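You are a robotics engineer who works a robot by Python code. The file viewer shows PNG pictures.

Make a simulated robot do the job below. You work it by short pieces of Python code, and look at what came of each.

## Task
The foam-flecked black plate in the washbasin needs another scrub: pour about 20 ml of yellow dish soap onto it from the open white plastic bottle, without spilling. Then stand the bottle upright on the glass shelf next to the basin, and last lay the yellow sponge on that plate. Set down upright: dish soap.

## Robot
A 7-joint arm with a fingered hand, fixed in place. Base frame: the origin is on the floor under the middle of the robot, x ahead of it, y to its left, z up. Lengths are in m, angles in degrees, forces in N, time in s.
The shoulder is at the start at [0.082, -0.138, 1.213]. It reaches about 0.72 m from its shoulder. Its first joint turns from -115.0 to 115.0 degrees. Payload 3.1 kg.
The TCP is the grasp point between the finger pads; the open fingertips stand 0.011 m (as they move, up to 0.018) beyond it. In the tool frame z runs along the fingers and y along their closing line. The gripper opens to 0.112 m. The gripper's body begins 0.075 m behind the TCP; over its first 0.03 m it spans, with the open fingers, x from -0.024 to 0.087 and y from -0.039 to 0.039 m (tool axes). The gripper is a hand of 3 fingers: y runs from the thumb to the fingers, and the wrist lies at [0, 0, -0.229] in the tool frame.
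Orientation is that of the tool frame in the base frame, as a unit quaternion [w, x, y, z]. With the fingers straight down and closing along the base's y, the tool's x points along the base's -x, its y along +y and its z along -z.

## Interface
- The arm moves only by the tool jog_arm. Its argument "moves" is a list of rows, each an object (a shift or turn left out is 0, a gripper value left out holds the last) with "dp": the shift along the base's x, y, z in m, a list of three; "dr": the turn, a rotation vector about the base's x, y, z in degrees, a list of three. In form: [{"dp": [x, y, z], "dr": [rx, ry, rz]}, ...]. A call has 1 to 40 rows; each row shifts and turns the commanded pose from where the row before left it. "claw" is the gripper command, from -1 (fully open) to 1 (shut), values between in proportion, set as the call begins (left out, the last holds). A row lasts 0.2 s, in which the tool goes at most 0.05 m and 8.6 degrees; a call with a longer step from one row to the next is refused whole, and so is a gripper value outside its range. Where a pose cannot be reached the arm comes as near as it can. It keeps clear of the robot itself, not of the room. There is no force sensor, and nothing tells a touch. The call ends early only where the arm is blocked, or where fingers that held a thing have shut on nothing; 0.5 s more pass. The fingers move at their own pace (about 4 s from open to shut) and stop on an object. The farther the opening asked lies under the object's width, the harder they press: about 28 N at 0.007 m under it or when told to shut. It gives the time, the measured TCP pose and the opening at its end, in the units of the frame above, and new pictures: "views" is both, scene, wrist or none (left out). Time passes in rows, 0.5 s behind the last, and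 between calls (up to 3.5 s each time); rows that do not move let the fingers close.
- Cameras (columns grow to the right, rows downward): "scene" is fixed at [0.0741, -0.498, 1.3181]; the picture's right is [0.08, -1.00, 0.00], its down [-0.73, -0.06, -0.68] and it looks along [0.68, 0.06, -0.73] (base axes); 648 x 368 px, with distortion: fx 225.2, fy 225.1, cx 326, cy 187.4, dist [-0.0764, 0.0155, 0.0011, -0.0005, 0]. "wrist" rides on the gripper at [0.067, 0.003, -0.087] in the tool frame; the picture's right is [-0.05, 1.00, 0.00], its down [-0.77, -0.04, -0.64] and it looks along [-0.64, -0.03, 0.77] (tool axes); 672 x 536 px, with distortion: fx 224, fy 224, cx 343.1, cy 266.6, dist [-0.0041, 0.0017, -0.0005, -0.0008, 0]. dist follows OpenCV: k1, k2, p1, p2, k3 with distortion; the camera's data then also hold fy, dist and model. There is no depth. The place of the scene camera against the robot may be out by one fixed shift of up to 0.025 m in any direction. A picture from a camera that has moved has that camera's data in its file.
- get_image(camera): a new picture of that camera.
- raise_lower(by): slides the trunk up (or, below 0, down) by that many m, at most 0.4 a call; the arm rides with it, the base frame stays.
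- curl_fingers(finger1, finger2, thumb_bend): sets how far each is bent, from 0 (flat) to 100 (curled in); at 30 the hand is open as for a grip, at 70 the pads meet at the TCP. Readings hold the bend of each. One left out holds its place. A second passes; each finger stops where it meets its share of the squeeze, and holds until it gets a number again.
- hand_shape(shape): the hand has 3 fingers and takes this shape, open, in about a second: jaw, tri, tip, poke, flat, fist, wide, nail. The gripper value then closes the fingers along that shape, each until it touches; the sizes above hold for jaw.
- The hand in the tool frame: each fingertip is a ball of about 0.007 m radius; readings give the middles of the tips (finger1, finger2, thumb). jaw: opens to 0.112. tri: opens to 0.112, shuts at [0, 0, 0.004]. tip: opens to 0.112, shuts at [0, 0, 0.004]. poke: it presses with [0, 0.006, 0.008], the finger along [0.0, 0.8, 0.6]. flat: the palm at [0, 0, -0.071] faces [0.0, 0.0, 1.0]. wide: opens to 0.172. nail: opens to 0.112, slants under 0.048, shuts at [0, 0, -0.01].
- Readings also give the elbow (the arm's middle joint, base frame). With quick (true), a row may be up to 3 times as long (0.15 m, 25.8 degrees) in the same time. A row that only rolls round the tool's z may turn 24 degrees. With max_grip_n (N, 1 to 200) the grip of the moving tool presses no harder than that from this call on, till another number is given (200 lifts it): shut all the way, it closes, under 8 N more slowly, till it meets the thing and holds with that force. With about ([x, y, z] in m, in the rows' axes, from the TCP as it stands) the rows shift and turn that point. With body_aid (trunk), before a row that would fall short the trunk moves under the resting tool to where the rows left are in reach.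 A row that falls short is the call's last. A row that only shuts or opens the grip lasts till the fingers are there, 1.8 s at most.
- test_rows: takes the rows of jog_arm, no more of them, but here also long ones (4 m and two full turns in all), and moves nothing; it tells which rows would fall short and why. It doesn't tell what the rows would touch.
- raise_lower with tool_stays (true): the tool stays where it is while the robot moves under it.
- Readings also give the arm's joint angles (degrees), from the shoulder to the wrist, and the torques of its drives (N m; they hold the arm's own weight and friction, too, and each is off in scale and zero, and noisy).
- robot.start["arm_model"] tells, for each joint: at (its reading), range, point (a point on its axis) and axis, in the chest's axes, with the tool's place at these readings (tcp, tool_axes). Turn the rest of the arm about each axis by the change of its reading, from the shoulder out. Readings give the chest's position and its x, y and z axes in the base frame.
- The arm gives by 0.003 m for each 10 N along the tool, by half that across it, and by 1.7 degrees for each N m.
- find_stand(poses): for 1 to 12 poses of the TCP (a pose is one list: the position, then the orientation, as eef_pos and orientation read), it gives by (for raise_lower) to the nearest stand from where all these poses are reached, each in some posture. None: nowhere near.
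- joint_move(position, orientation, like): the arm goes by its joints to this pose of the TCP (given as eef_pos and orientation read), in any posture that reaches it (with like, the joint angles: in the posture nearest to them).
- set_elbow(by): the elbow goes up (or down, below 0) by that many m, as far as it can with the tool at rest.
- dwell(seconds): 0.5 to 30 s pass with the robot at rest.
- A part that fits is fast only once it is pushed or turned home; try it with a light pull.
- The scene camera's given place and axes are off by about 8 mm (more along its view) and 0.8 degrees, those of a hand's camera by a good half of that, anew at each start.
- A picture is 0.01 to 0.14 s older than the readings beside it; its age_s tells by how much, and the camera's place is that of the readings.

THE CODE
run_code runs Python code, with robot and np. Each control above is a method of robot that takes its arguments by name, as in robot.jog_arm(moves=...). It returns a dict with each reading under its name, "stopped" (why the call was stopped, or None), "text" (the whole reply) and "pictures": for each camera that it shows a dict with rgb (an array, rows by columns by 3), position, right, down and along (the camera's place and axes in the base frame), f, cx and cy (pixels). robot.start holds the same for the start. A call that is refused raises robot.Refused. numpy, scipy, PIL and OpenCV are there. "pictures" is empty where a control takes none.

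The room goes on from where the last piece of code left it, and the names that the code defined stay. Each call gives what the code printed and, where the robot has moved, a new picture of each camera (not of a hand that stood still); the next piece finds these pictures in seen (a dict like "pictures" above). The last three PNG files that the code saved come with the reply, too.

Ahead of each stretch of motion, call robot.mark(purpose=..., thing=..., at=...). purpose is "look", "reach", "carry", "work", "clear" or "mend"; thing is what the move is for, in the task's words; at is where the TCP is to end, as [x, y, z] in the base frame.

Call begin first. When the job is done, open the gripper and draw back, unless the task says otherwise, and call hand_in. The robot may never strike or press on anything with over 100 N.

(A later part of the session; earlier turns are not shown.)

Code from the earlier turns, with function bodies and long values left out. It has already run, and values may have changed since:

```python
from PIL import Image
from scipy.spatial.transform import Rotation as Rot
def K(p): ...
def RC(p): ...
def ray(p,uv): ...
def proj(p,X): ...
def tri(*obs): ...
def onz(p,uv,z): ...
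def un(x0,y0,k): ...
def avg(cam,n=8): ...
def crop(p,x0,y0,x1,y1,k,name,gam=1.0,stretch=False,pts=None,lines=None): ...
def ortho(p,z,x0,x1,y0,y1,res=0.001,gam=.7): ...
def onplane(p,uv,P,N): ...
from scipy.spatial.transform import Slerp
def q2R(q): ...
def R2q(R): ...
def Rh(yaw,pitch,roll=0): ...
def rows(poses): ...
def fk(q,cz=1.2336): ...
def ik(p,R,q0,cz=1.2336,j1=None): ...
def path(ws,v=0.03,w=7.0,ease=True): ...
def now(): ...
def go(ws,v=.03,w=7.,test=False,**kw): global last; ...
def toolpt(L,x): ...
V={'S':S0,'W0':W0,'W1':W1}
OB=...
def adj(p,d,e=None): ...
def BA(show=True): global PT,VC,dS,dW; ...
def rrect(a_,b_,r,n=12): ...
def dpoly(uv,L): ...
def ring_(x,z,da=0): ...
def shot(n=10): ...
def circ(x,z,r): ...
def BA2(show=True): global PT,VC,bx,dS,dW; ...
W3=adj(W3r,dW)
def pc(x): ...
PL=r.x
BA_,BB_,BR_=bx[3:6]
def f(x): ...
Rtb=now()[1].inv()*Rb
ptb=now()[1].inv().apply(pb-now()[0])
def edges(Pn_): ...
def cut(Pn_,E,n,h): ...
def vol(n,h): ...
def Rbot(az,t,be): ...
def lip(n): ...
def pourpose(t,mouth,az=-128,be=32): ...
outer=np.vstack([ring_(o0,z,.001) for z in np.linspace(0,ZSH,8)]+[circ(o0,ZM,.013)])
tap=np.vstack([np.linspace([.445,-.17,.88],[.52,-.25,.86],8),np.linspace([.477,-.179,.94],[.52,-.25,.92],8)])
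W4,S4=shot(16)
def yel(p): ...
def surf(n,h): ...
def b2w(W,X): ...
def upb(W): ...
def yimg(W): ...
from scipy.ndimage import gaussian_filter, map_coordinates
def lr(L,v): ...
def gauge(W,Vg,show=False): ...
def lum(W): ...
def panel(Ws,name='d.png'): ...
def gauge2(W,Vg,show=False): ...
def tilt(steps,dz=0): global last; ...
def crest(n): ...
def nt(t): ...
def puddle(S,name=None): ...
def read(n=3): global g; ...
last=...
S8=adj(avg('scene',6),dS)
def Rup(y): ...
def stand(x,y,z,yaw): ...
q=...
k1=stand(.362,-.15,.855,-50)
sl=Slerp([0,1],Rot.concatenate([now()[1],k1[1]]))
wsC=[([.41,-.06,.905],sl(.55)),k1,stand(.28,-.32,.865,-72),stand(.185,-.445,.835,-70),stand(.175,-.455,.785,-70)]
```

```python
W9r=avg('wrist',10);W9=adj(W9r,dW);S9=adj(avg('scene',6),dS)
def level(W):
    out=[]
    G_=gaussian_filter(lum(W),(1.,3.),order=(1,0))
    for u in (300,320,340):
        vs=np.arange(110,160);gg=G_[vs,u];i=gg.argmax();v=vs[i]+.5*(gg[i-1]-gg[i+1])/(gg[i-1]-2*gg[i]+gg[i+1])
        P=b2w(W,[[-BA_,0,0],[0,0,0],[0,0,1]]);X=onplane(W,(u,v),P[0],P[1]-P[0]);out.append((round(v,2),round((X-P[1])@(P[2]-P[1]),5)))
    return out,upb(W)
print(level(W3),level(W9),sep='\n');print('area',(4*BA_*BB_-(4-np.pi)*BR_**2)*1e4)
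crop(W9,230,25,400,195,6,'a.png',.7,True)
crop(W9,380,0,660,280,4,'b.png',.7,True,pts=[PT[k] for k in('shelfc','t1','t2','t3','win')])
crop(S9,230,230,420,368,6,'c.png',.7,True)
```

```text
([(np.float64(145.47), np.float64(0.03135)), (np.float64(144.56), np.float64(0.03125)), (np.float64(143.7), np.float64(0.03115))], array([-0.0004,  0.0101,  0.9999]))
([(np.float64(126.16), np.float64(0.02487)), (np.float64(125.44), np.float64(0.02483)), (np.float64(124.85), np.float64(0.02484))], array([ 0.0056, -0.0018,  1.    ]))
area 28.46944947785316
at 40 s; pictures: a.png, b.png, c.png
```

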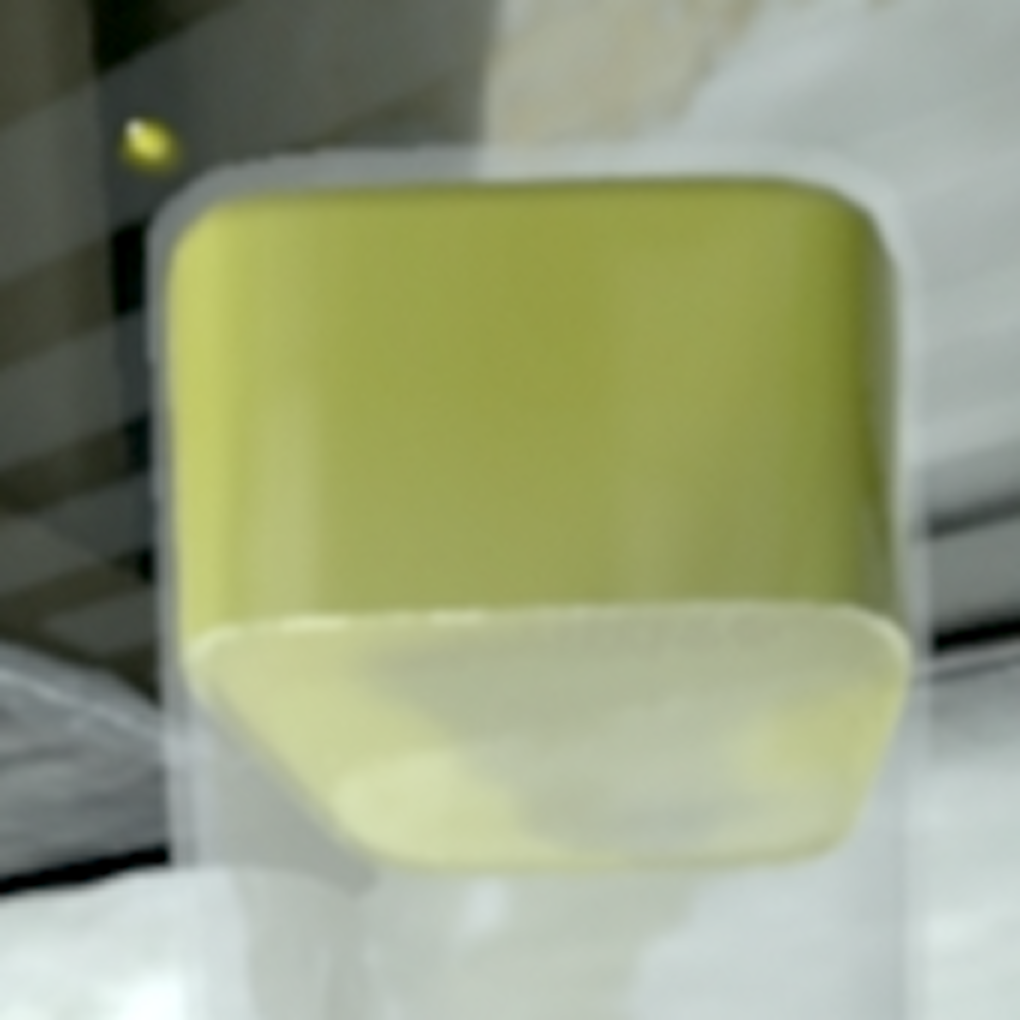

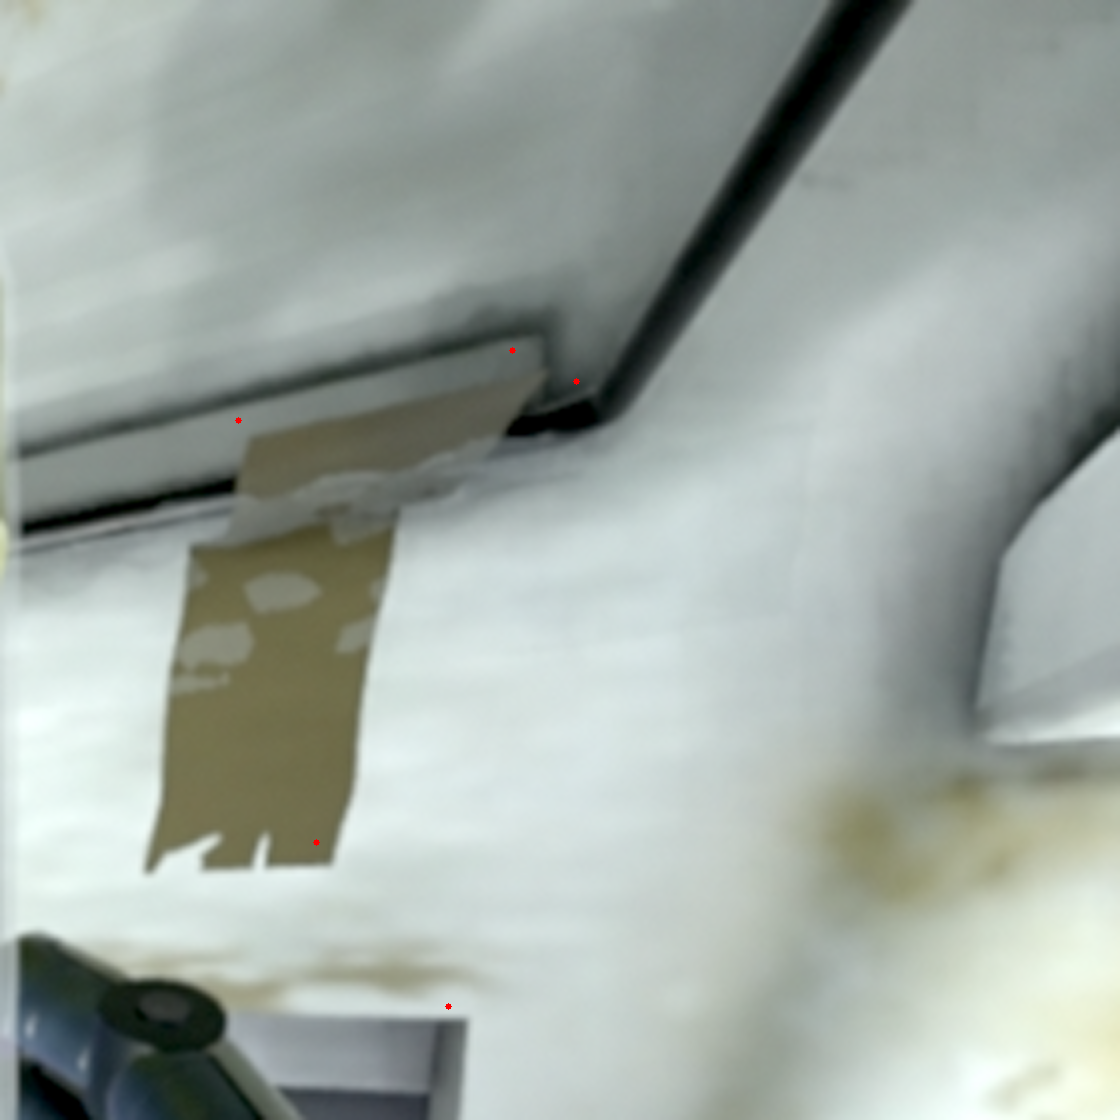

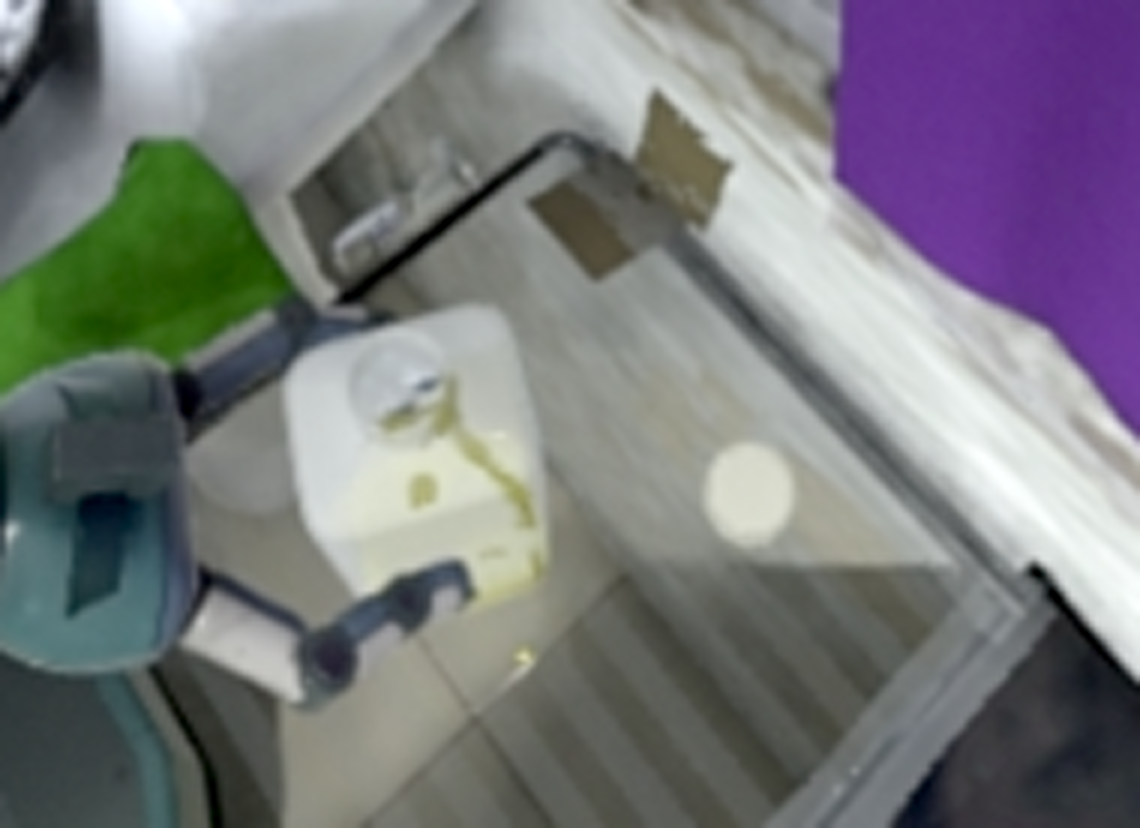

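```python
dW_old=dW.copy();A9=un(230,25,6);B9=un(380,0,4);C9=un(230,230,6)
V['W9']=W9r
OB['t1'].append(('W9',B9(548,368),.8));OB['t2'].append(('W9',B9(250,438),.6));OB['t3'].append(('W9',B9(332,865),.6));OB['win'].append(('W9',B9(468,1019),.8))
OB['drop']=[('S',C9(525,657),.6),('W9',A9(150,145),.8)]
BA2()
print('base now',toolpt(last,ptb),b2w(adj(W9r,dW_old),[[0,0,0]]))
```

```text
cost 16.05172400838203 dW [ 0.0051 -0.0056 -0.005 ] [-0.3117  0.0651 -0.1731] dS [ 0.0083  0.0092 -0.0059] [0.177  0.035  0.6437]
[ 0.6154 -0.1159 -0.3078  0.0304  0.0239  0.0098  0.8532  0.0132] -17.634078250835593 [0.0018 0.0011 0.011  0.0004 0.0002 0.0006 0.0013 0.0004]
[[ 0.0004  0.0005  0.0001 -0.0005  0.0005 -0.0004]
 [ 0.0007 -0.0001  0.0003 -0.0008  0.0001 -0.0004]
 [-0.0004 -0.0005 -0.0011  0.0009 -0.0001  0.0007]
 [-0.0004 -0.0002  0.0001  0.0002 -0.0004 -0.0001]]
ring [ 0.3884 -0.1007  0.7239] [0.004  0.0038 0.0096] [0.0, 0.0]
shelfc [ 0.35   -0.4754  0.7497] [0.0026 0.0033 0.0056] [0.5, 0.3]
disc [ 0.2035 -0.5574  0.7702] [0.0019 0.0037 0.0044] [0.6, 0.3]
t1 [ 0.317  -0.4624  0.7565] [0.0022 0.0022 0.0021] [0.8, 0.9, 0.2]
t2 [ 0.284  -0.4967  0.7563] [0.0019 0.0026 0.0021] [0.7, 0.9, 0.2]
t3 [ 0.3307 -0.5143  0.8381] [0.0018 0.0023 0.0016] [0.5, 0.5, 0.1]
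mirror [ 0.3873 -0.4555  1.0276] [0.002  0.0024 0.002 ] [0.5, 0.2]
win [ 0.3543 -0.4935  0.8761] [0.0018 0.002  0.0016] [0.3, 0.6, 0.3]
foam [ 0.315  -0.0289  0.7451] [0.0028 0.0048 0.0094] [0.1, 0.1]
overflow [ 0.4752 -0.1974  0.7953] [0.005  0.0025 0.0076] [0.2, 0.1]
dot1 [ 0.5368 -0.3111  0.9255] [0.0015 0.0016 0.0013] [0.8, 0.3, 0.1]
dot2 [ 0.6942 -0.1533  0.9655] [0.0021 0.0012 0.0013] [0.2, 0.2, 0.0, 0.1]
dot3 [ 0.5326 -0.3155  0.9651] [0.0014 0.0014 0.0012] [0.2, 0.1]
dot4 [ 0.4896 -0.3581  0.9609] [0.0013 0.0014 0.0012] [0.1, 0.0]
dot5 [ 0.5009 -0.3471  0.8735] [0.0015 0.0017 0.0015] [0.3, 0.1]
mouth [ 0.6154 -0.116   0.9953] [0.0018 0.0011 0.0013] [0.5, 0.5, 0.2]
drop [ 0.1458 -0.4781  0.7554] [0.0016 0.0028 0.0023] [0.2, 0.1]
base now [ 0.1739 -0.4509  0.785 ] [[ 0.1745 -0.4523  0.7863]]
at 40 s; pictures: none, as the robot has not moved
```

```python
robot.mark(purpose='carry',thing='bottle of dish soap, onto the glass shelf',at=[.175,-.4454,.836])
last=robot.jog_arm(moves=[{'dp':[0,0,-d]} for d in (.007,.009,.007,.004,.003,.0015)]);print(last['text'])
W10=adj(avg('wrist',6),dW);crop(W10,200,25,430,195,5,'a.png',.7,True);print(level(W10))
```

```text
clock: 41.5
eef_pos: [0.1757, -0.4496, 0.837]
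orientation: [0.407, 0.491, 0.713, -0.29]
gripper_width: 0.0453
shape: jaw
bend: [55.0, 55.0, 53.0]
fingertips: [[0.0096, 0.0282, 0.0058], [-0.0103, 0.0285, 0.005], [0.0004, -0.0321, 0.0035]]
joint angles: [97.4, -36.1, 98.8, 112.1, 7.6, -90.5, -86.6]
joint torques: [-0.49, -0.11, -5.22, -0.48, 0.12, -0.24, 0.1]
elbow: [0.15, -0.34, 1.1644]
joints allow a turn about the tool's z of: [270.0, -80.0]
trunk travel left (down, up): [-0.81, 0.18]
chest position: [0.0017, -0.0023, 1.2334]
chest axes: [[1.0, 0.0, 0.0005], [0.0, 1.0, 0.0015], [-0.0005, -0.0015, 1.0]]
([(np.float64(126.21), np.float64(0.02489)), (np.float64(125.52), np.float64(0.02486)), (np.float64(125.13), np.float64(0.02493))], array([ 0.0078, -0.0021,  1.    ]))
at 42 s; pictures: scene, wrist, a.png
```

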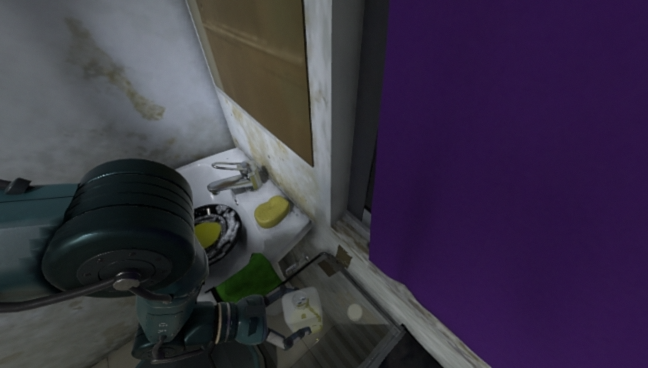

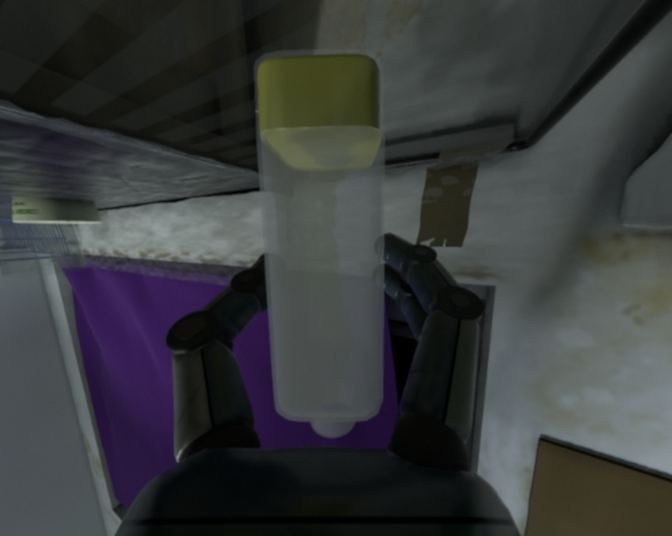

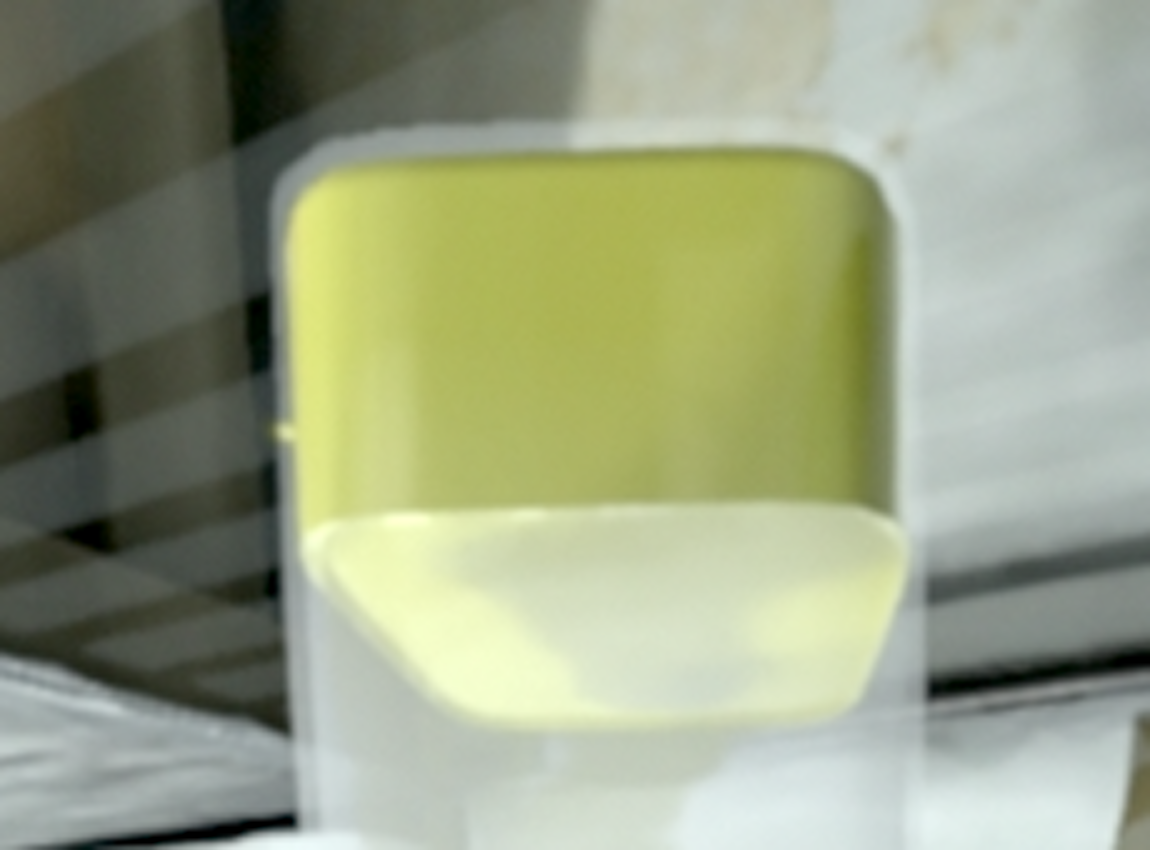

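```python
A10=un(200,25,5);print(tri((VC['W9'],A9(150,145)),(W10,A10(287,432)),(VC['S'],C9(525,657))),b2w(W10,[[0,0,0]]))
crop(VC['S'],245,185,305,240,16,'a.png',1,True);crop(VC['W0'],245,170,315,250,12,'b.png',1,True)
ims=[np.hstack([ortho(VC[v],z,.34,.52,-.42,-.24,.0004,.9) for z in(.825,.845,.86)]) for v in('S','W0')];Image.fromarray(np.vstack(ims)).save('c.png')
```

```text
(array([ 0.1453, -0.478 ,  0.7561]), np.float64(0.0007429598629945191)) [[ 0.1745 -0.4578  0.7563]]
at 42 s; pictures: a.png, b.png, c.png
```

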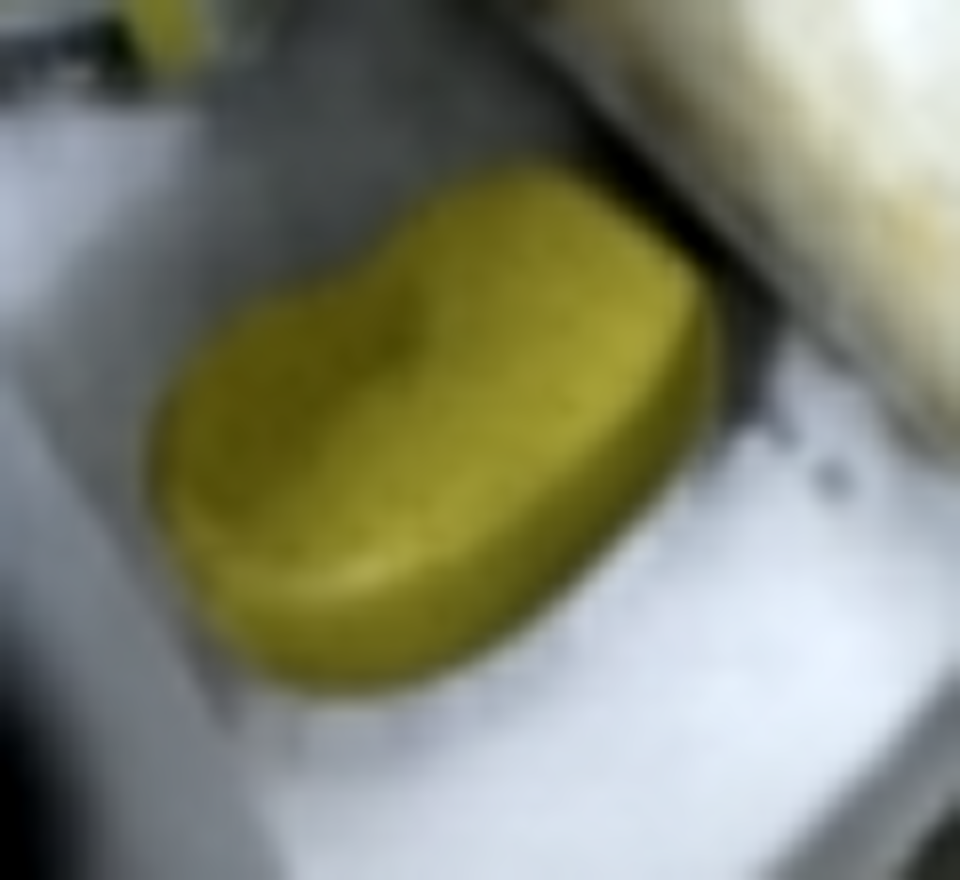

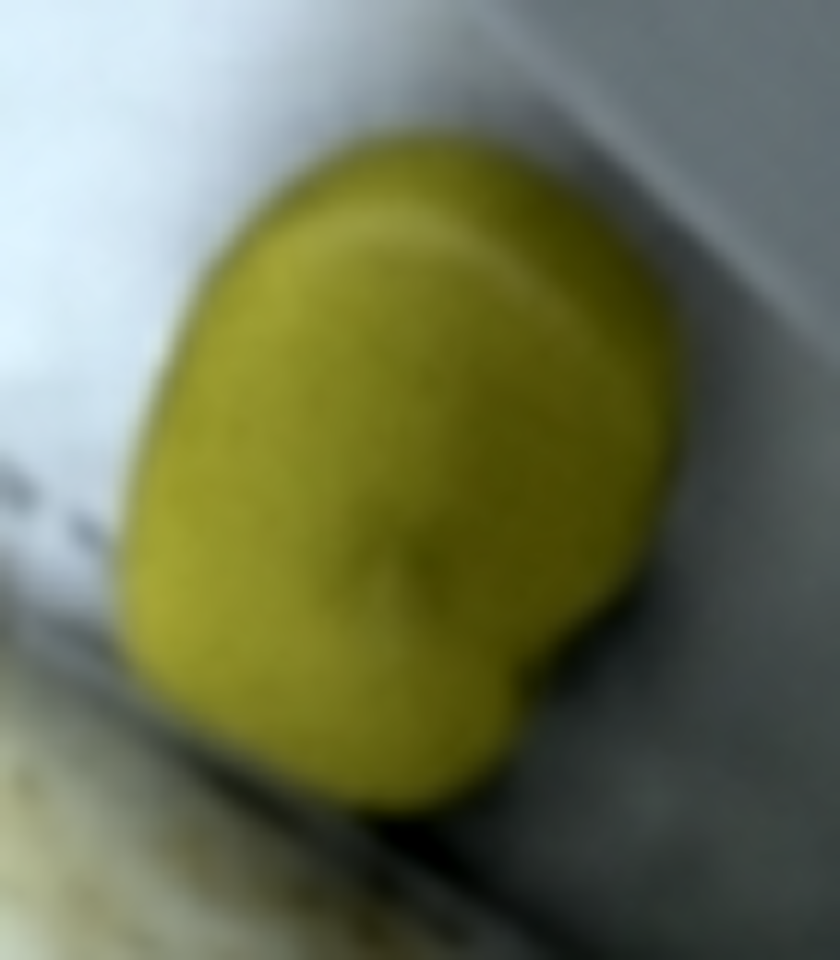

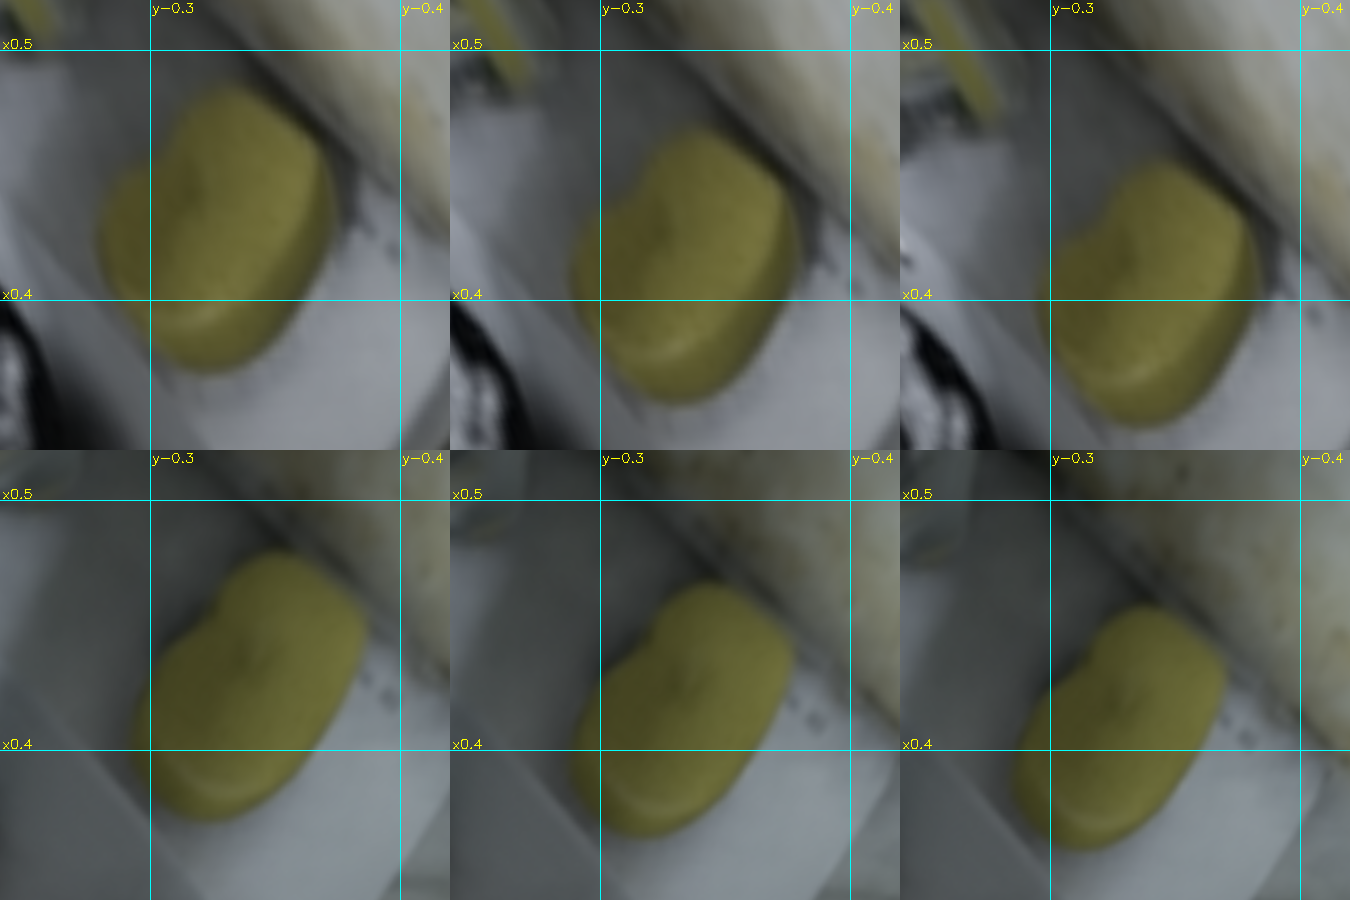

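```python
As=un(245,185,16);Bs=un(245,170,12)
print('deck',tri((VC['S'],As(830,478)),(VC['W0'],Bs(15,485))),'dent',tri((VC['S'],As(410,340)),(VC['W0'],Bs(392,548))),'corner',tri((VC['S'],As(700,275)),(VC['W0'],Bs(125,650))))
p0,r0=now();bk=-np.array([np.cos(np.radians(-70)),np.sin(np.radians(-70)),0])
Rs=Rh(-33,75);SP=np.array([.419,-.333,.838])
wsD=[(p0+bk*.058+[0,0,.055],Rh(-70,42)),([.27,-.34,.93],Rh(-55,60)),(SP+Rs.apply([0,0,-.065]),Rs)]
go(wsD+[(SP,Rs)],test=True)
go(wsD+[(SP,Rs),([.39,-.31,.875],Rs),([.35,-.2,.86],Rs),([.384,-.106,.78],Rs),([.386,-.106,.74],Rs)],v=.045,w=8,test=True)
Xb=toolpt(last,ptb+Rtb.apply(outer));q=np.array(last['joint angles'])
hand=np.array([[x,y,z] for x in(-.01,.01) for y in(-.056,.056) for z in(.004,-.02,-.04)])
for p,R in path([now()]+wsD):
    q,e_=ik(p,R,q,j1=97);print(p,'gap %.3f'%(np.linalg.norm((p+R.apply(hand))[:,None]-Xb,axis=2).min()-.008),'cam',p+R.apply([.087,0,-.075]),q.round(0),fk(q)[2][3])
```

```text
deck (array([ 0.4216, -0.3963,  0.822 ]), np.float64(0.00011808328760074735)) dent (array([ 0.4183, -0.3305,  0.8565]), np.float64(0.0010242720847643478)) corner (array([ 0.4357, -0.3746,  0.8536]), np.float64(0.0025484368803992364))
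16 every row is in reach
fingertips at the last pose, as now bent (base frame): [[0.427, -0.304, 0.829], [0.443, -0.314, 0.834], [0.402, -0.359, 0.833]]
20 every row is in reach
fingertips at the last pose, as now bent (base frame): [[0.394, -0.077, 0.731], [0.411, -0.087, 0.736], [0.369, -0.132, 0.736]]
[ 0.1757 -0.4496  0.837 ] gap 0.021 cam [ 0.1373 -0.3482  0.7992] [ 97. -35.  99. 111.   7. -90. -87.] [ 0.148  -0.3399  1.1642]
[ 0.1704 -0.4428  0.8443] gap 0.023 cam [ 0.132  -0.3405  0.8089] [ 97. -34.  97. 116.   6. -91. -87.] [ 0.1464 -0.3434  1.1724]
[ 0.1623 -0.4285  0.8596] gap 0.021 cam [ 0.124  -0.3244  0.8297] [ 97. -33.  92. 124.   5. -92. -87.] [ 0.1466 -0.3478  1.1903]
[ 0.1567 -0.4085  0.88  ] gap 0.027 cam [ 0.1186 -0.3022  0.8588] [ 97. -35.  86. 135.   7. -92. -85.] [ 0.154  -0.3478  1.2171]
[ 0.1589 -0.3867  0.8987] gap 0.032 cam [ 0.1184 -0.2797  0.8889] [ 97. -38.  78. 144.   8. -87. -83.] [ 0.1662 -0.3409  1.2509]
[ 0.1794 -0.3706  0.9113] gap 0.028 cam [ 0.134  -0.2651  0.9107] [ 98. -48.  69. 147.  11. -76. -80.] [ 0.19   -0.3151  1.2856]
[ 0.2048 -0.359   0.92  ] gap 0.032 cam [ 0.1541 -0.2562  0.9263] [ 99. -56.  62. 147.  14. -65. -79.] [ 0.2033 -0.2886  1.3156]
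[ 0.2318 -0.3497  0.9261] gap 0.036 cam [ 0.1756 -0.2504  0.9387] [ 97. -59.  56. 146.  15. -55. -80.] [ 0.2107 -0.2709  1.3377]
[ 0.2598 -0.3422  0.9296] gap 0.051 cam [ 0.1975 -0.2476  0.9486] [ 97. -62.  52. 142.  16. -44. -83.] [ 0.2118 -0.255   1.3538]
[ 0.2885 -0.3364  0.9295] gap 0.072 cam [ 0.2194 -0.2484  0.9555] [ 97. -65.  50. 136.  17. -33. -87.] [ 0.2124 -0.2457  1.3613]
[ 0.3171 -0.3314  0.9267] gap 0.095 cam [ 0.2422 -0.2506  0.9591] [ 97. -67.  50. 128.  19. -22. -93.] [ 0.2166 -0.2398  1.3606]
[ 0.3456 -0.3275  0.9212] gap 0.120 cam [ 0.2658 -0.2543  0.9596] [  97.  -68.   52.  119.   26.  -12. -103.] [ 0.2236 -0.2366  1.3529]
[ 0.3735 -0.3249  0.9132] gap 0.146 cam [ 0.29   -0.2595  0.9571] [  97.  -70.   56.  108.   67.   -4. -147.] [ 0.2326 -0.2357  1.3389]
[ 0.3946 -0.324   0.9053] gap 0.165 cam [ 0.3087 -0.2646  0.9532] [  93.  -66.   58.  104.   89.   -2. -172.] [ 0.2463 -0.2381  1.3289]
[ 0.4049 -0.3238  0.9008] gap 0.175 cam [ 0.3181 -0.2675  0.9507] [  91.  -64.   60.  103.   88.   -1. -172.] [ 0.2539 -0.2398  1.3239]
at 42 s; pictures: scene, wrist
```

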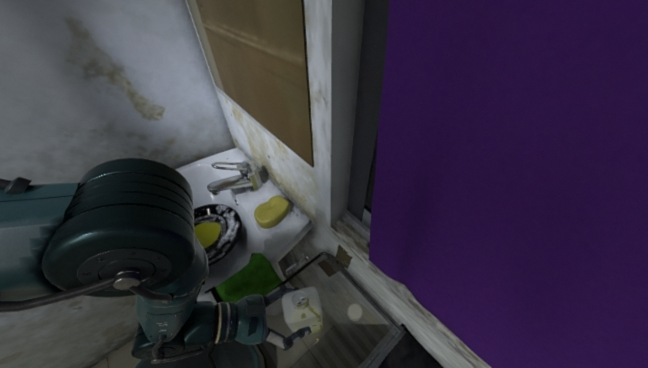

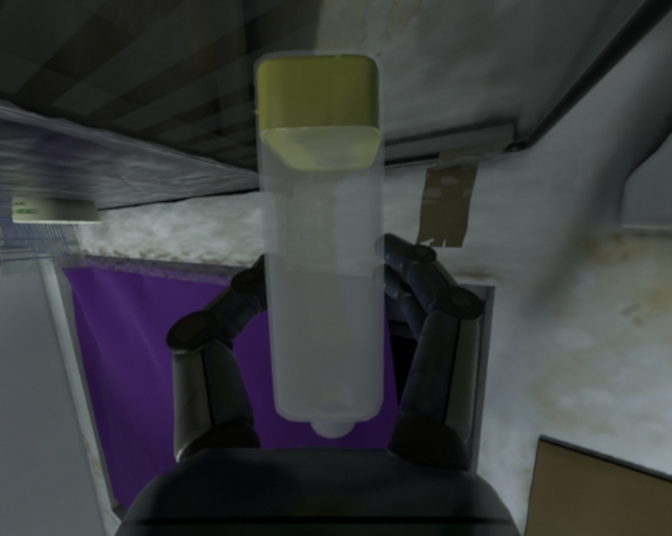

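```python
Rs=Rh(-33,68);SP=np.array([.417,-.333,.842])
wsD=[(p0+bk*.06+[0,0,.055],Rh(-70,42)),([.27,-.337,.93],Rh(-55,58)),(SP+Rs.apply([0,0,-.065]),Rs)]
m=rows(path([now()]+wsD,.028,6));t=robot.test_rows(moves=m);print(t['text'])
if 'every row' in t['text']:
    robot.mark(purpose='clear',thing='bottle of dish soap',at=p0.tolist())
    last=robot.jog_arm(moves=[{}],claw=-.75);print(last['gripper_width'],last['clock'])
    if last['gripper_width']>.075:
        robot.mark(purpose='reach',thing='yellow sponge',at=SP.tolist())
        last=robot.jog_arm(moves=m);print(last['text'])
        W11,S11=shot(5)
        ims=[np.hstack([ortho(W,z,.34,.52,-.42,-.24,.0004,.8) for z in(.83,.84,.85)]) for W in(VC['S'],VC['W0'],W11)];Image.fromarray(np.vstack(ims)).save('c.png')
```

```text
every row is in reach
fingertips at the last pose, as now bent (base frame): [[0.406, -0.291, 0.892], [0.421, -0.301, 0.9], [0.38, -0.346, 0.898]]
0.0965 43.8
clock: 47.9
eef_pos: [0.3978, -0.3172, 0.9022]
orientation: [0.182, 0.278, 0.942, -0.055]
gripper_width: 0.0979
shape: jaw
bend: [35.0, 35.0, 35.0]
fingertips: [[0.0096, 0.056, 0.0043], [-0.0104, 0.0544, 0.0048], [0.0, -0.0568, 0.0041]]
joint angles: [78.1, -48.8, 55.3, 118.2, 5.5, -15.5, -92.0]
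joint torques: [0.38, -0.52, -6.61, -1.96, -0.03, -0.19, 0.1]
elbow: [0.2744, -0.2412, 1.3346]
joints allow a turn about the tool's z of: [360.0, -80.0]
trunk travel left (down, up): [-0.81, 0.18]
chest position: [0.0005, -0.0006, 1.2304]
chest axes: [[1.0, 0.0, -0.0007], [0.0, 1.0, 0.001], [0.0007, -0.001, 1.0]]
at 48 s; pictures: scene, wrist, c.png
```

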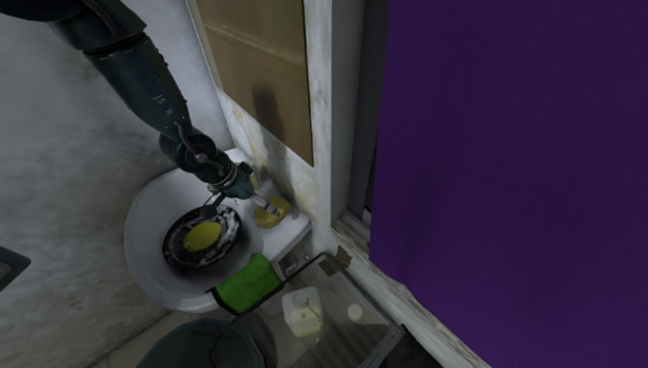

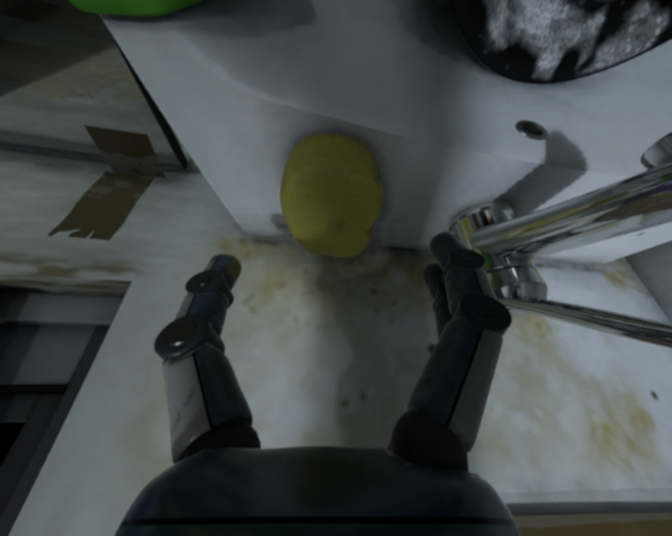

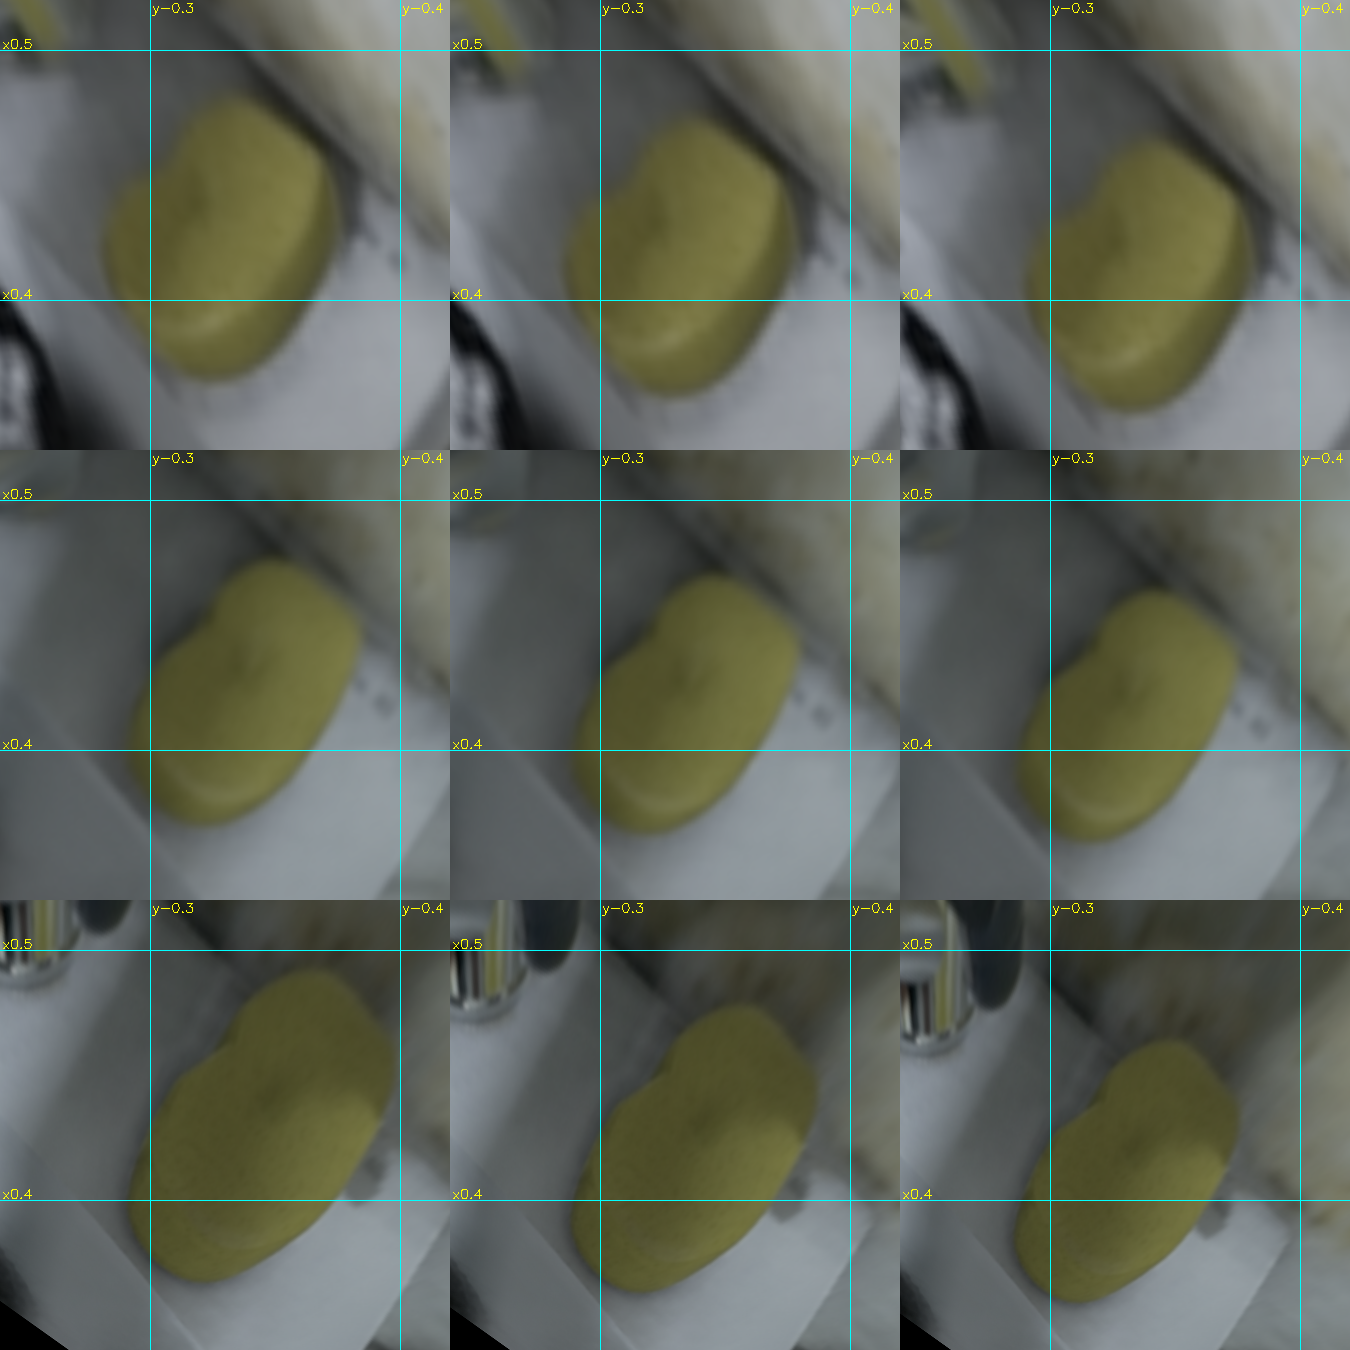

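```python
SP=np.array([.414,-.331,.841])
robot.mark(purpose='reach',thing='yellow sponge',at=SP.tolist())
go([(SP,Rs)],v=.018)
last=robot.jog_arm(moves=[{}],claw=1,max_grip_n=8);print(last['text']);L12=last
W12=adj(avg('wrist',4),dW)
```

```text
6 clock: 49.5
eef_pos: [0.4134, -0.3326, 0.8393]
orientation: [0.185, 0.279, 0.941, -0.052]
gripper_width: 0.0979
shape: jaw
bend: [35.0, 35.0, 35.0]
fingertips: [[0.0096, 0.056, 0.0043], [-0.0104, 0.0544, 0.0048], [0.0, -0.0568, 0.0041]]
joint angles: [75.8, -44.5, 70.8, 104.1, 1.4, -17.1, -89.7]
joint torques: [0.28, -0.49, -6.79, -1.87, -0.01, -0.2, 0.09]
elbow: [0.2962, -0.2577, 1.2801]
joints allow a turn about the tool's z of: [360.0, -80.0]
trunk travel left (down, up): [-0.81, 0.18]
chest position: [0.0005, -0.0007, 1.2305]
chest axes: [[1.0, 0.0, -0.0007], [0.0, 1.0, 0.0012], [0.0007, -0.0012, 1.0]]
clock: 55.0
eef_pos: [0.4133, -0.3326, 0.8394]
orientation: [0.186, 0.279, 0.941, -0.052]
gripper_width: 0.0351
shape: jaw
bend: [66.0, 67.0, 49.0]
fingertips: [[0.0103, 0.0126, 0.0037], [-0.0098, 0.0123, 0.0038], [0.0, -0.0373, 0.003]]
joint angles: [75.8, -44.5, 70.8, 104.1, 1.5, -17.1, -89.7]
joint torques: [-0.37, -0.23, -6.91, -2.07, 0.01, -0.13, 0.05]
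elbow: [0.2962, -0.2577, 1.2801]
joints allow a turn about the tool's z of: [360.0, -80.0]
trunk travel left (down, up): [-0.81, 0.18]
chest position: [0.0005, -0.0007, 1.2304]
chest axes: [[1.0, 0.0, -0.0008], [0.0, 1.0, 0.0011], [0.0008, -0.0011, 1.0]]
at 55 s; pictures: scene, wrist
```

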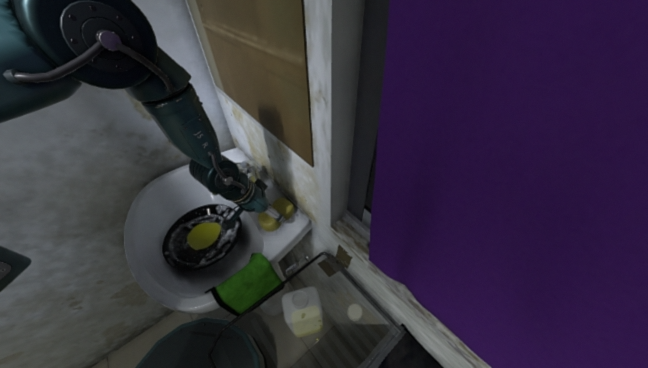

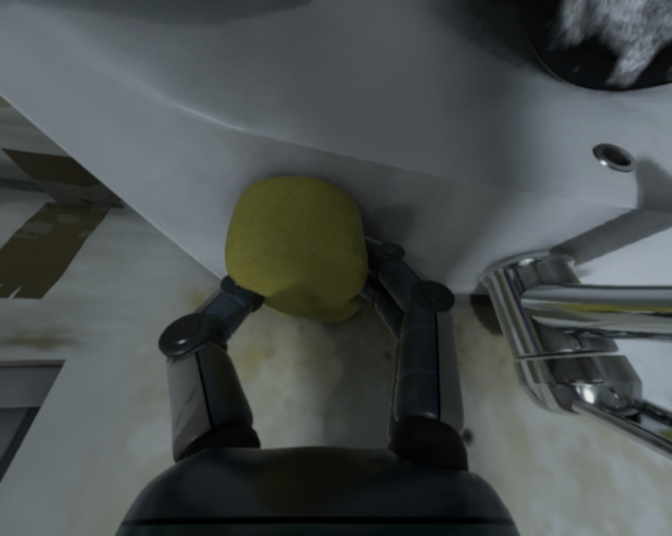

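```python
def samp(W,X):
    uv=proj(W,X);return map_coordinates(W['rgb'].mean(2),[uv[:,1],uv[:,0]],order=1),uv
xs=np.arange(.32,.46,.001);X,Y=np.meshgrid(xs,np.arange(-.175,-.035,.001),indexing='ij')
for z in np.arange(.712,.742,.003):
    Q=np.c_[X.ravel(),Y.ravel(),0*X.ravel()+z];a1,uv=samp(W4,Q);a2,_=samp(VC['W0'],Q);a3,_=samp(VC['S'],Q)
    a1=gaussian_filter(a1.reshape(X.shape),1.5).ravel()
    k=(np.hypot(Q[:,0]-PL[0],Q[:,1]-PL[1])<.062)&((uv[:,0]<158)|(uv[:,1]<300-(uv[:,0]-190)*1.0))
    print(round(z,3),k.sum(),round(np.corrcoef(a1[k],a2[k])[0,1],3),round(np.corrcoef(a1[k],a3[k])[0,1],3))
```

```text
0.712 2843 0.463 0.284
0.715 2647 0.568 0.394
0.718 2453 0.728 0.518
0.721 2262 0.897 0.744
0.724 2079 0.958 0.941
0.727 1893 0.856 0.86
0.73 1714 0.687 0.624
0.733 1537 0.554 0.457
0.736 1368 0.473 0.357
0.739 1199 0.412 0.243
0.742 1035 0.371 0.119
at 55 s; pictures: none, as the robot has not moved
```

```python
Rp=Rh(-3,68);PP=np.array([.383,-.096,.7425])
robot.mark(purpose='carry',thing='yellow sponge, onto the black plate',at=PP.tolist())
ps=path([now(),([.395,-.318,.872],Rh(-31,68)),([.352,-.215,.862],Rh(-15,68)),([.375,-.105,.79],Rp),(PP+[0,0,.006],Rp)],.028,6)+[(PP+[0,0,.002],Rp),(PP,Rp)]
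m=rows(ps);t=robot.test_rows(moves=m);print(len(m),t['text'])
if 'every row' in t['text']:
    last=robot.jog_arm(moves=m);print(last['text'])
    W13,S13=shot(4);crop(W13,100,40,580,440,2.5,'a.png',.55);crop(S13,140,170,260,280,8,'s.png',.7)
```

```text
16 every row is in reach
fingertips at the last pose, as now bent (base frame): [[0.376, -0.082, 0.735], [0.394, -0.085, 0.743], [0.382, -0.133, 0.74]]
clock: 59.2
eef_pos: [0.3823, -0.0969, 0.7439]
orientation: [0.187, 0.025, 0.982, -0.008]
gripper_width: 0.0319
shape: jaw
bend: [68.0, 68.0, 50.0]
fingertips: [[0.01, 0.0103, 0.0039], [-0.009, 0.0091, 0.0047], [-0.0002, -0.0363, 0.0026]]
joint angles: [63.5, -74.6, 95.4, 106.2, 7.9, -42.8, -82.8]
joint torques: [0.31, 0.1, -5.69, -0.91, 0.01, -0.1, 0.02]
elbow: [0.3477, -0.0806, 1.1809]
joints allow a turn about the tool's z of: [250.0, -90.0]
trunk travel left (down, up): [-0.81, 0.18]
chest position: [0.0014, -0.0004, 1.2348]
chest axes: [[1.0, 0.0, -0.001], [0.0, 1.0, 0.0001], [0.001, -0.0001, 1.0]]
at 59 s; pictures: scene, wrist, a.png, s.png
```

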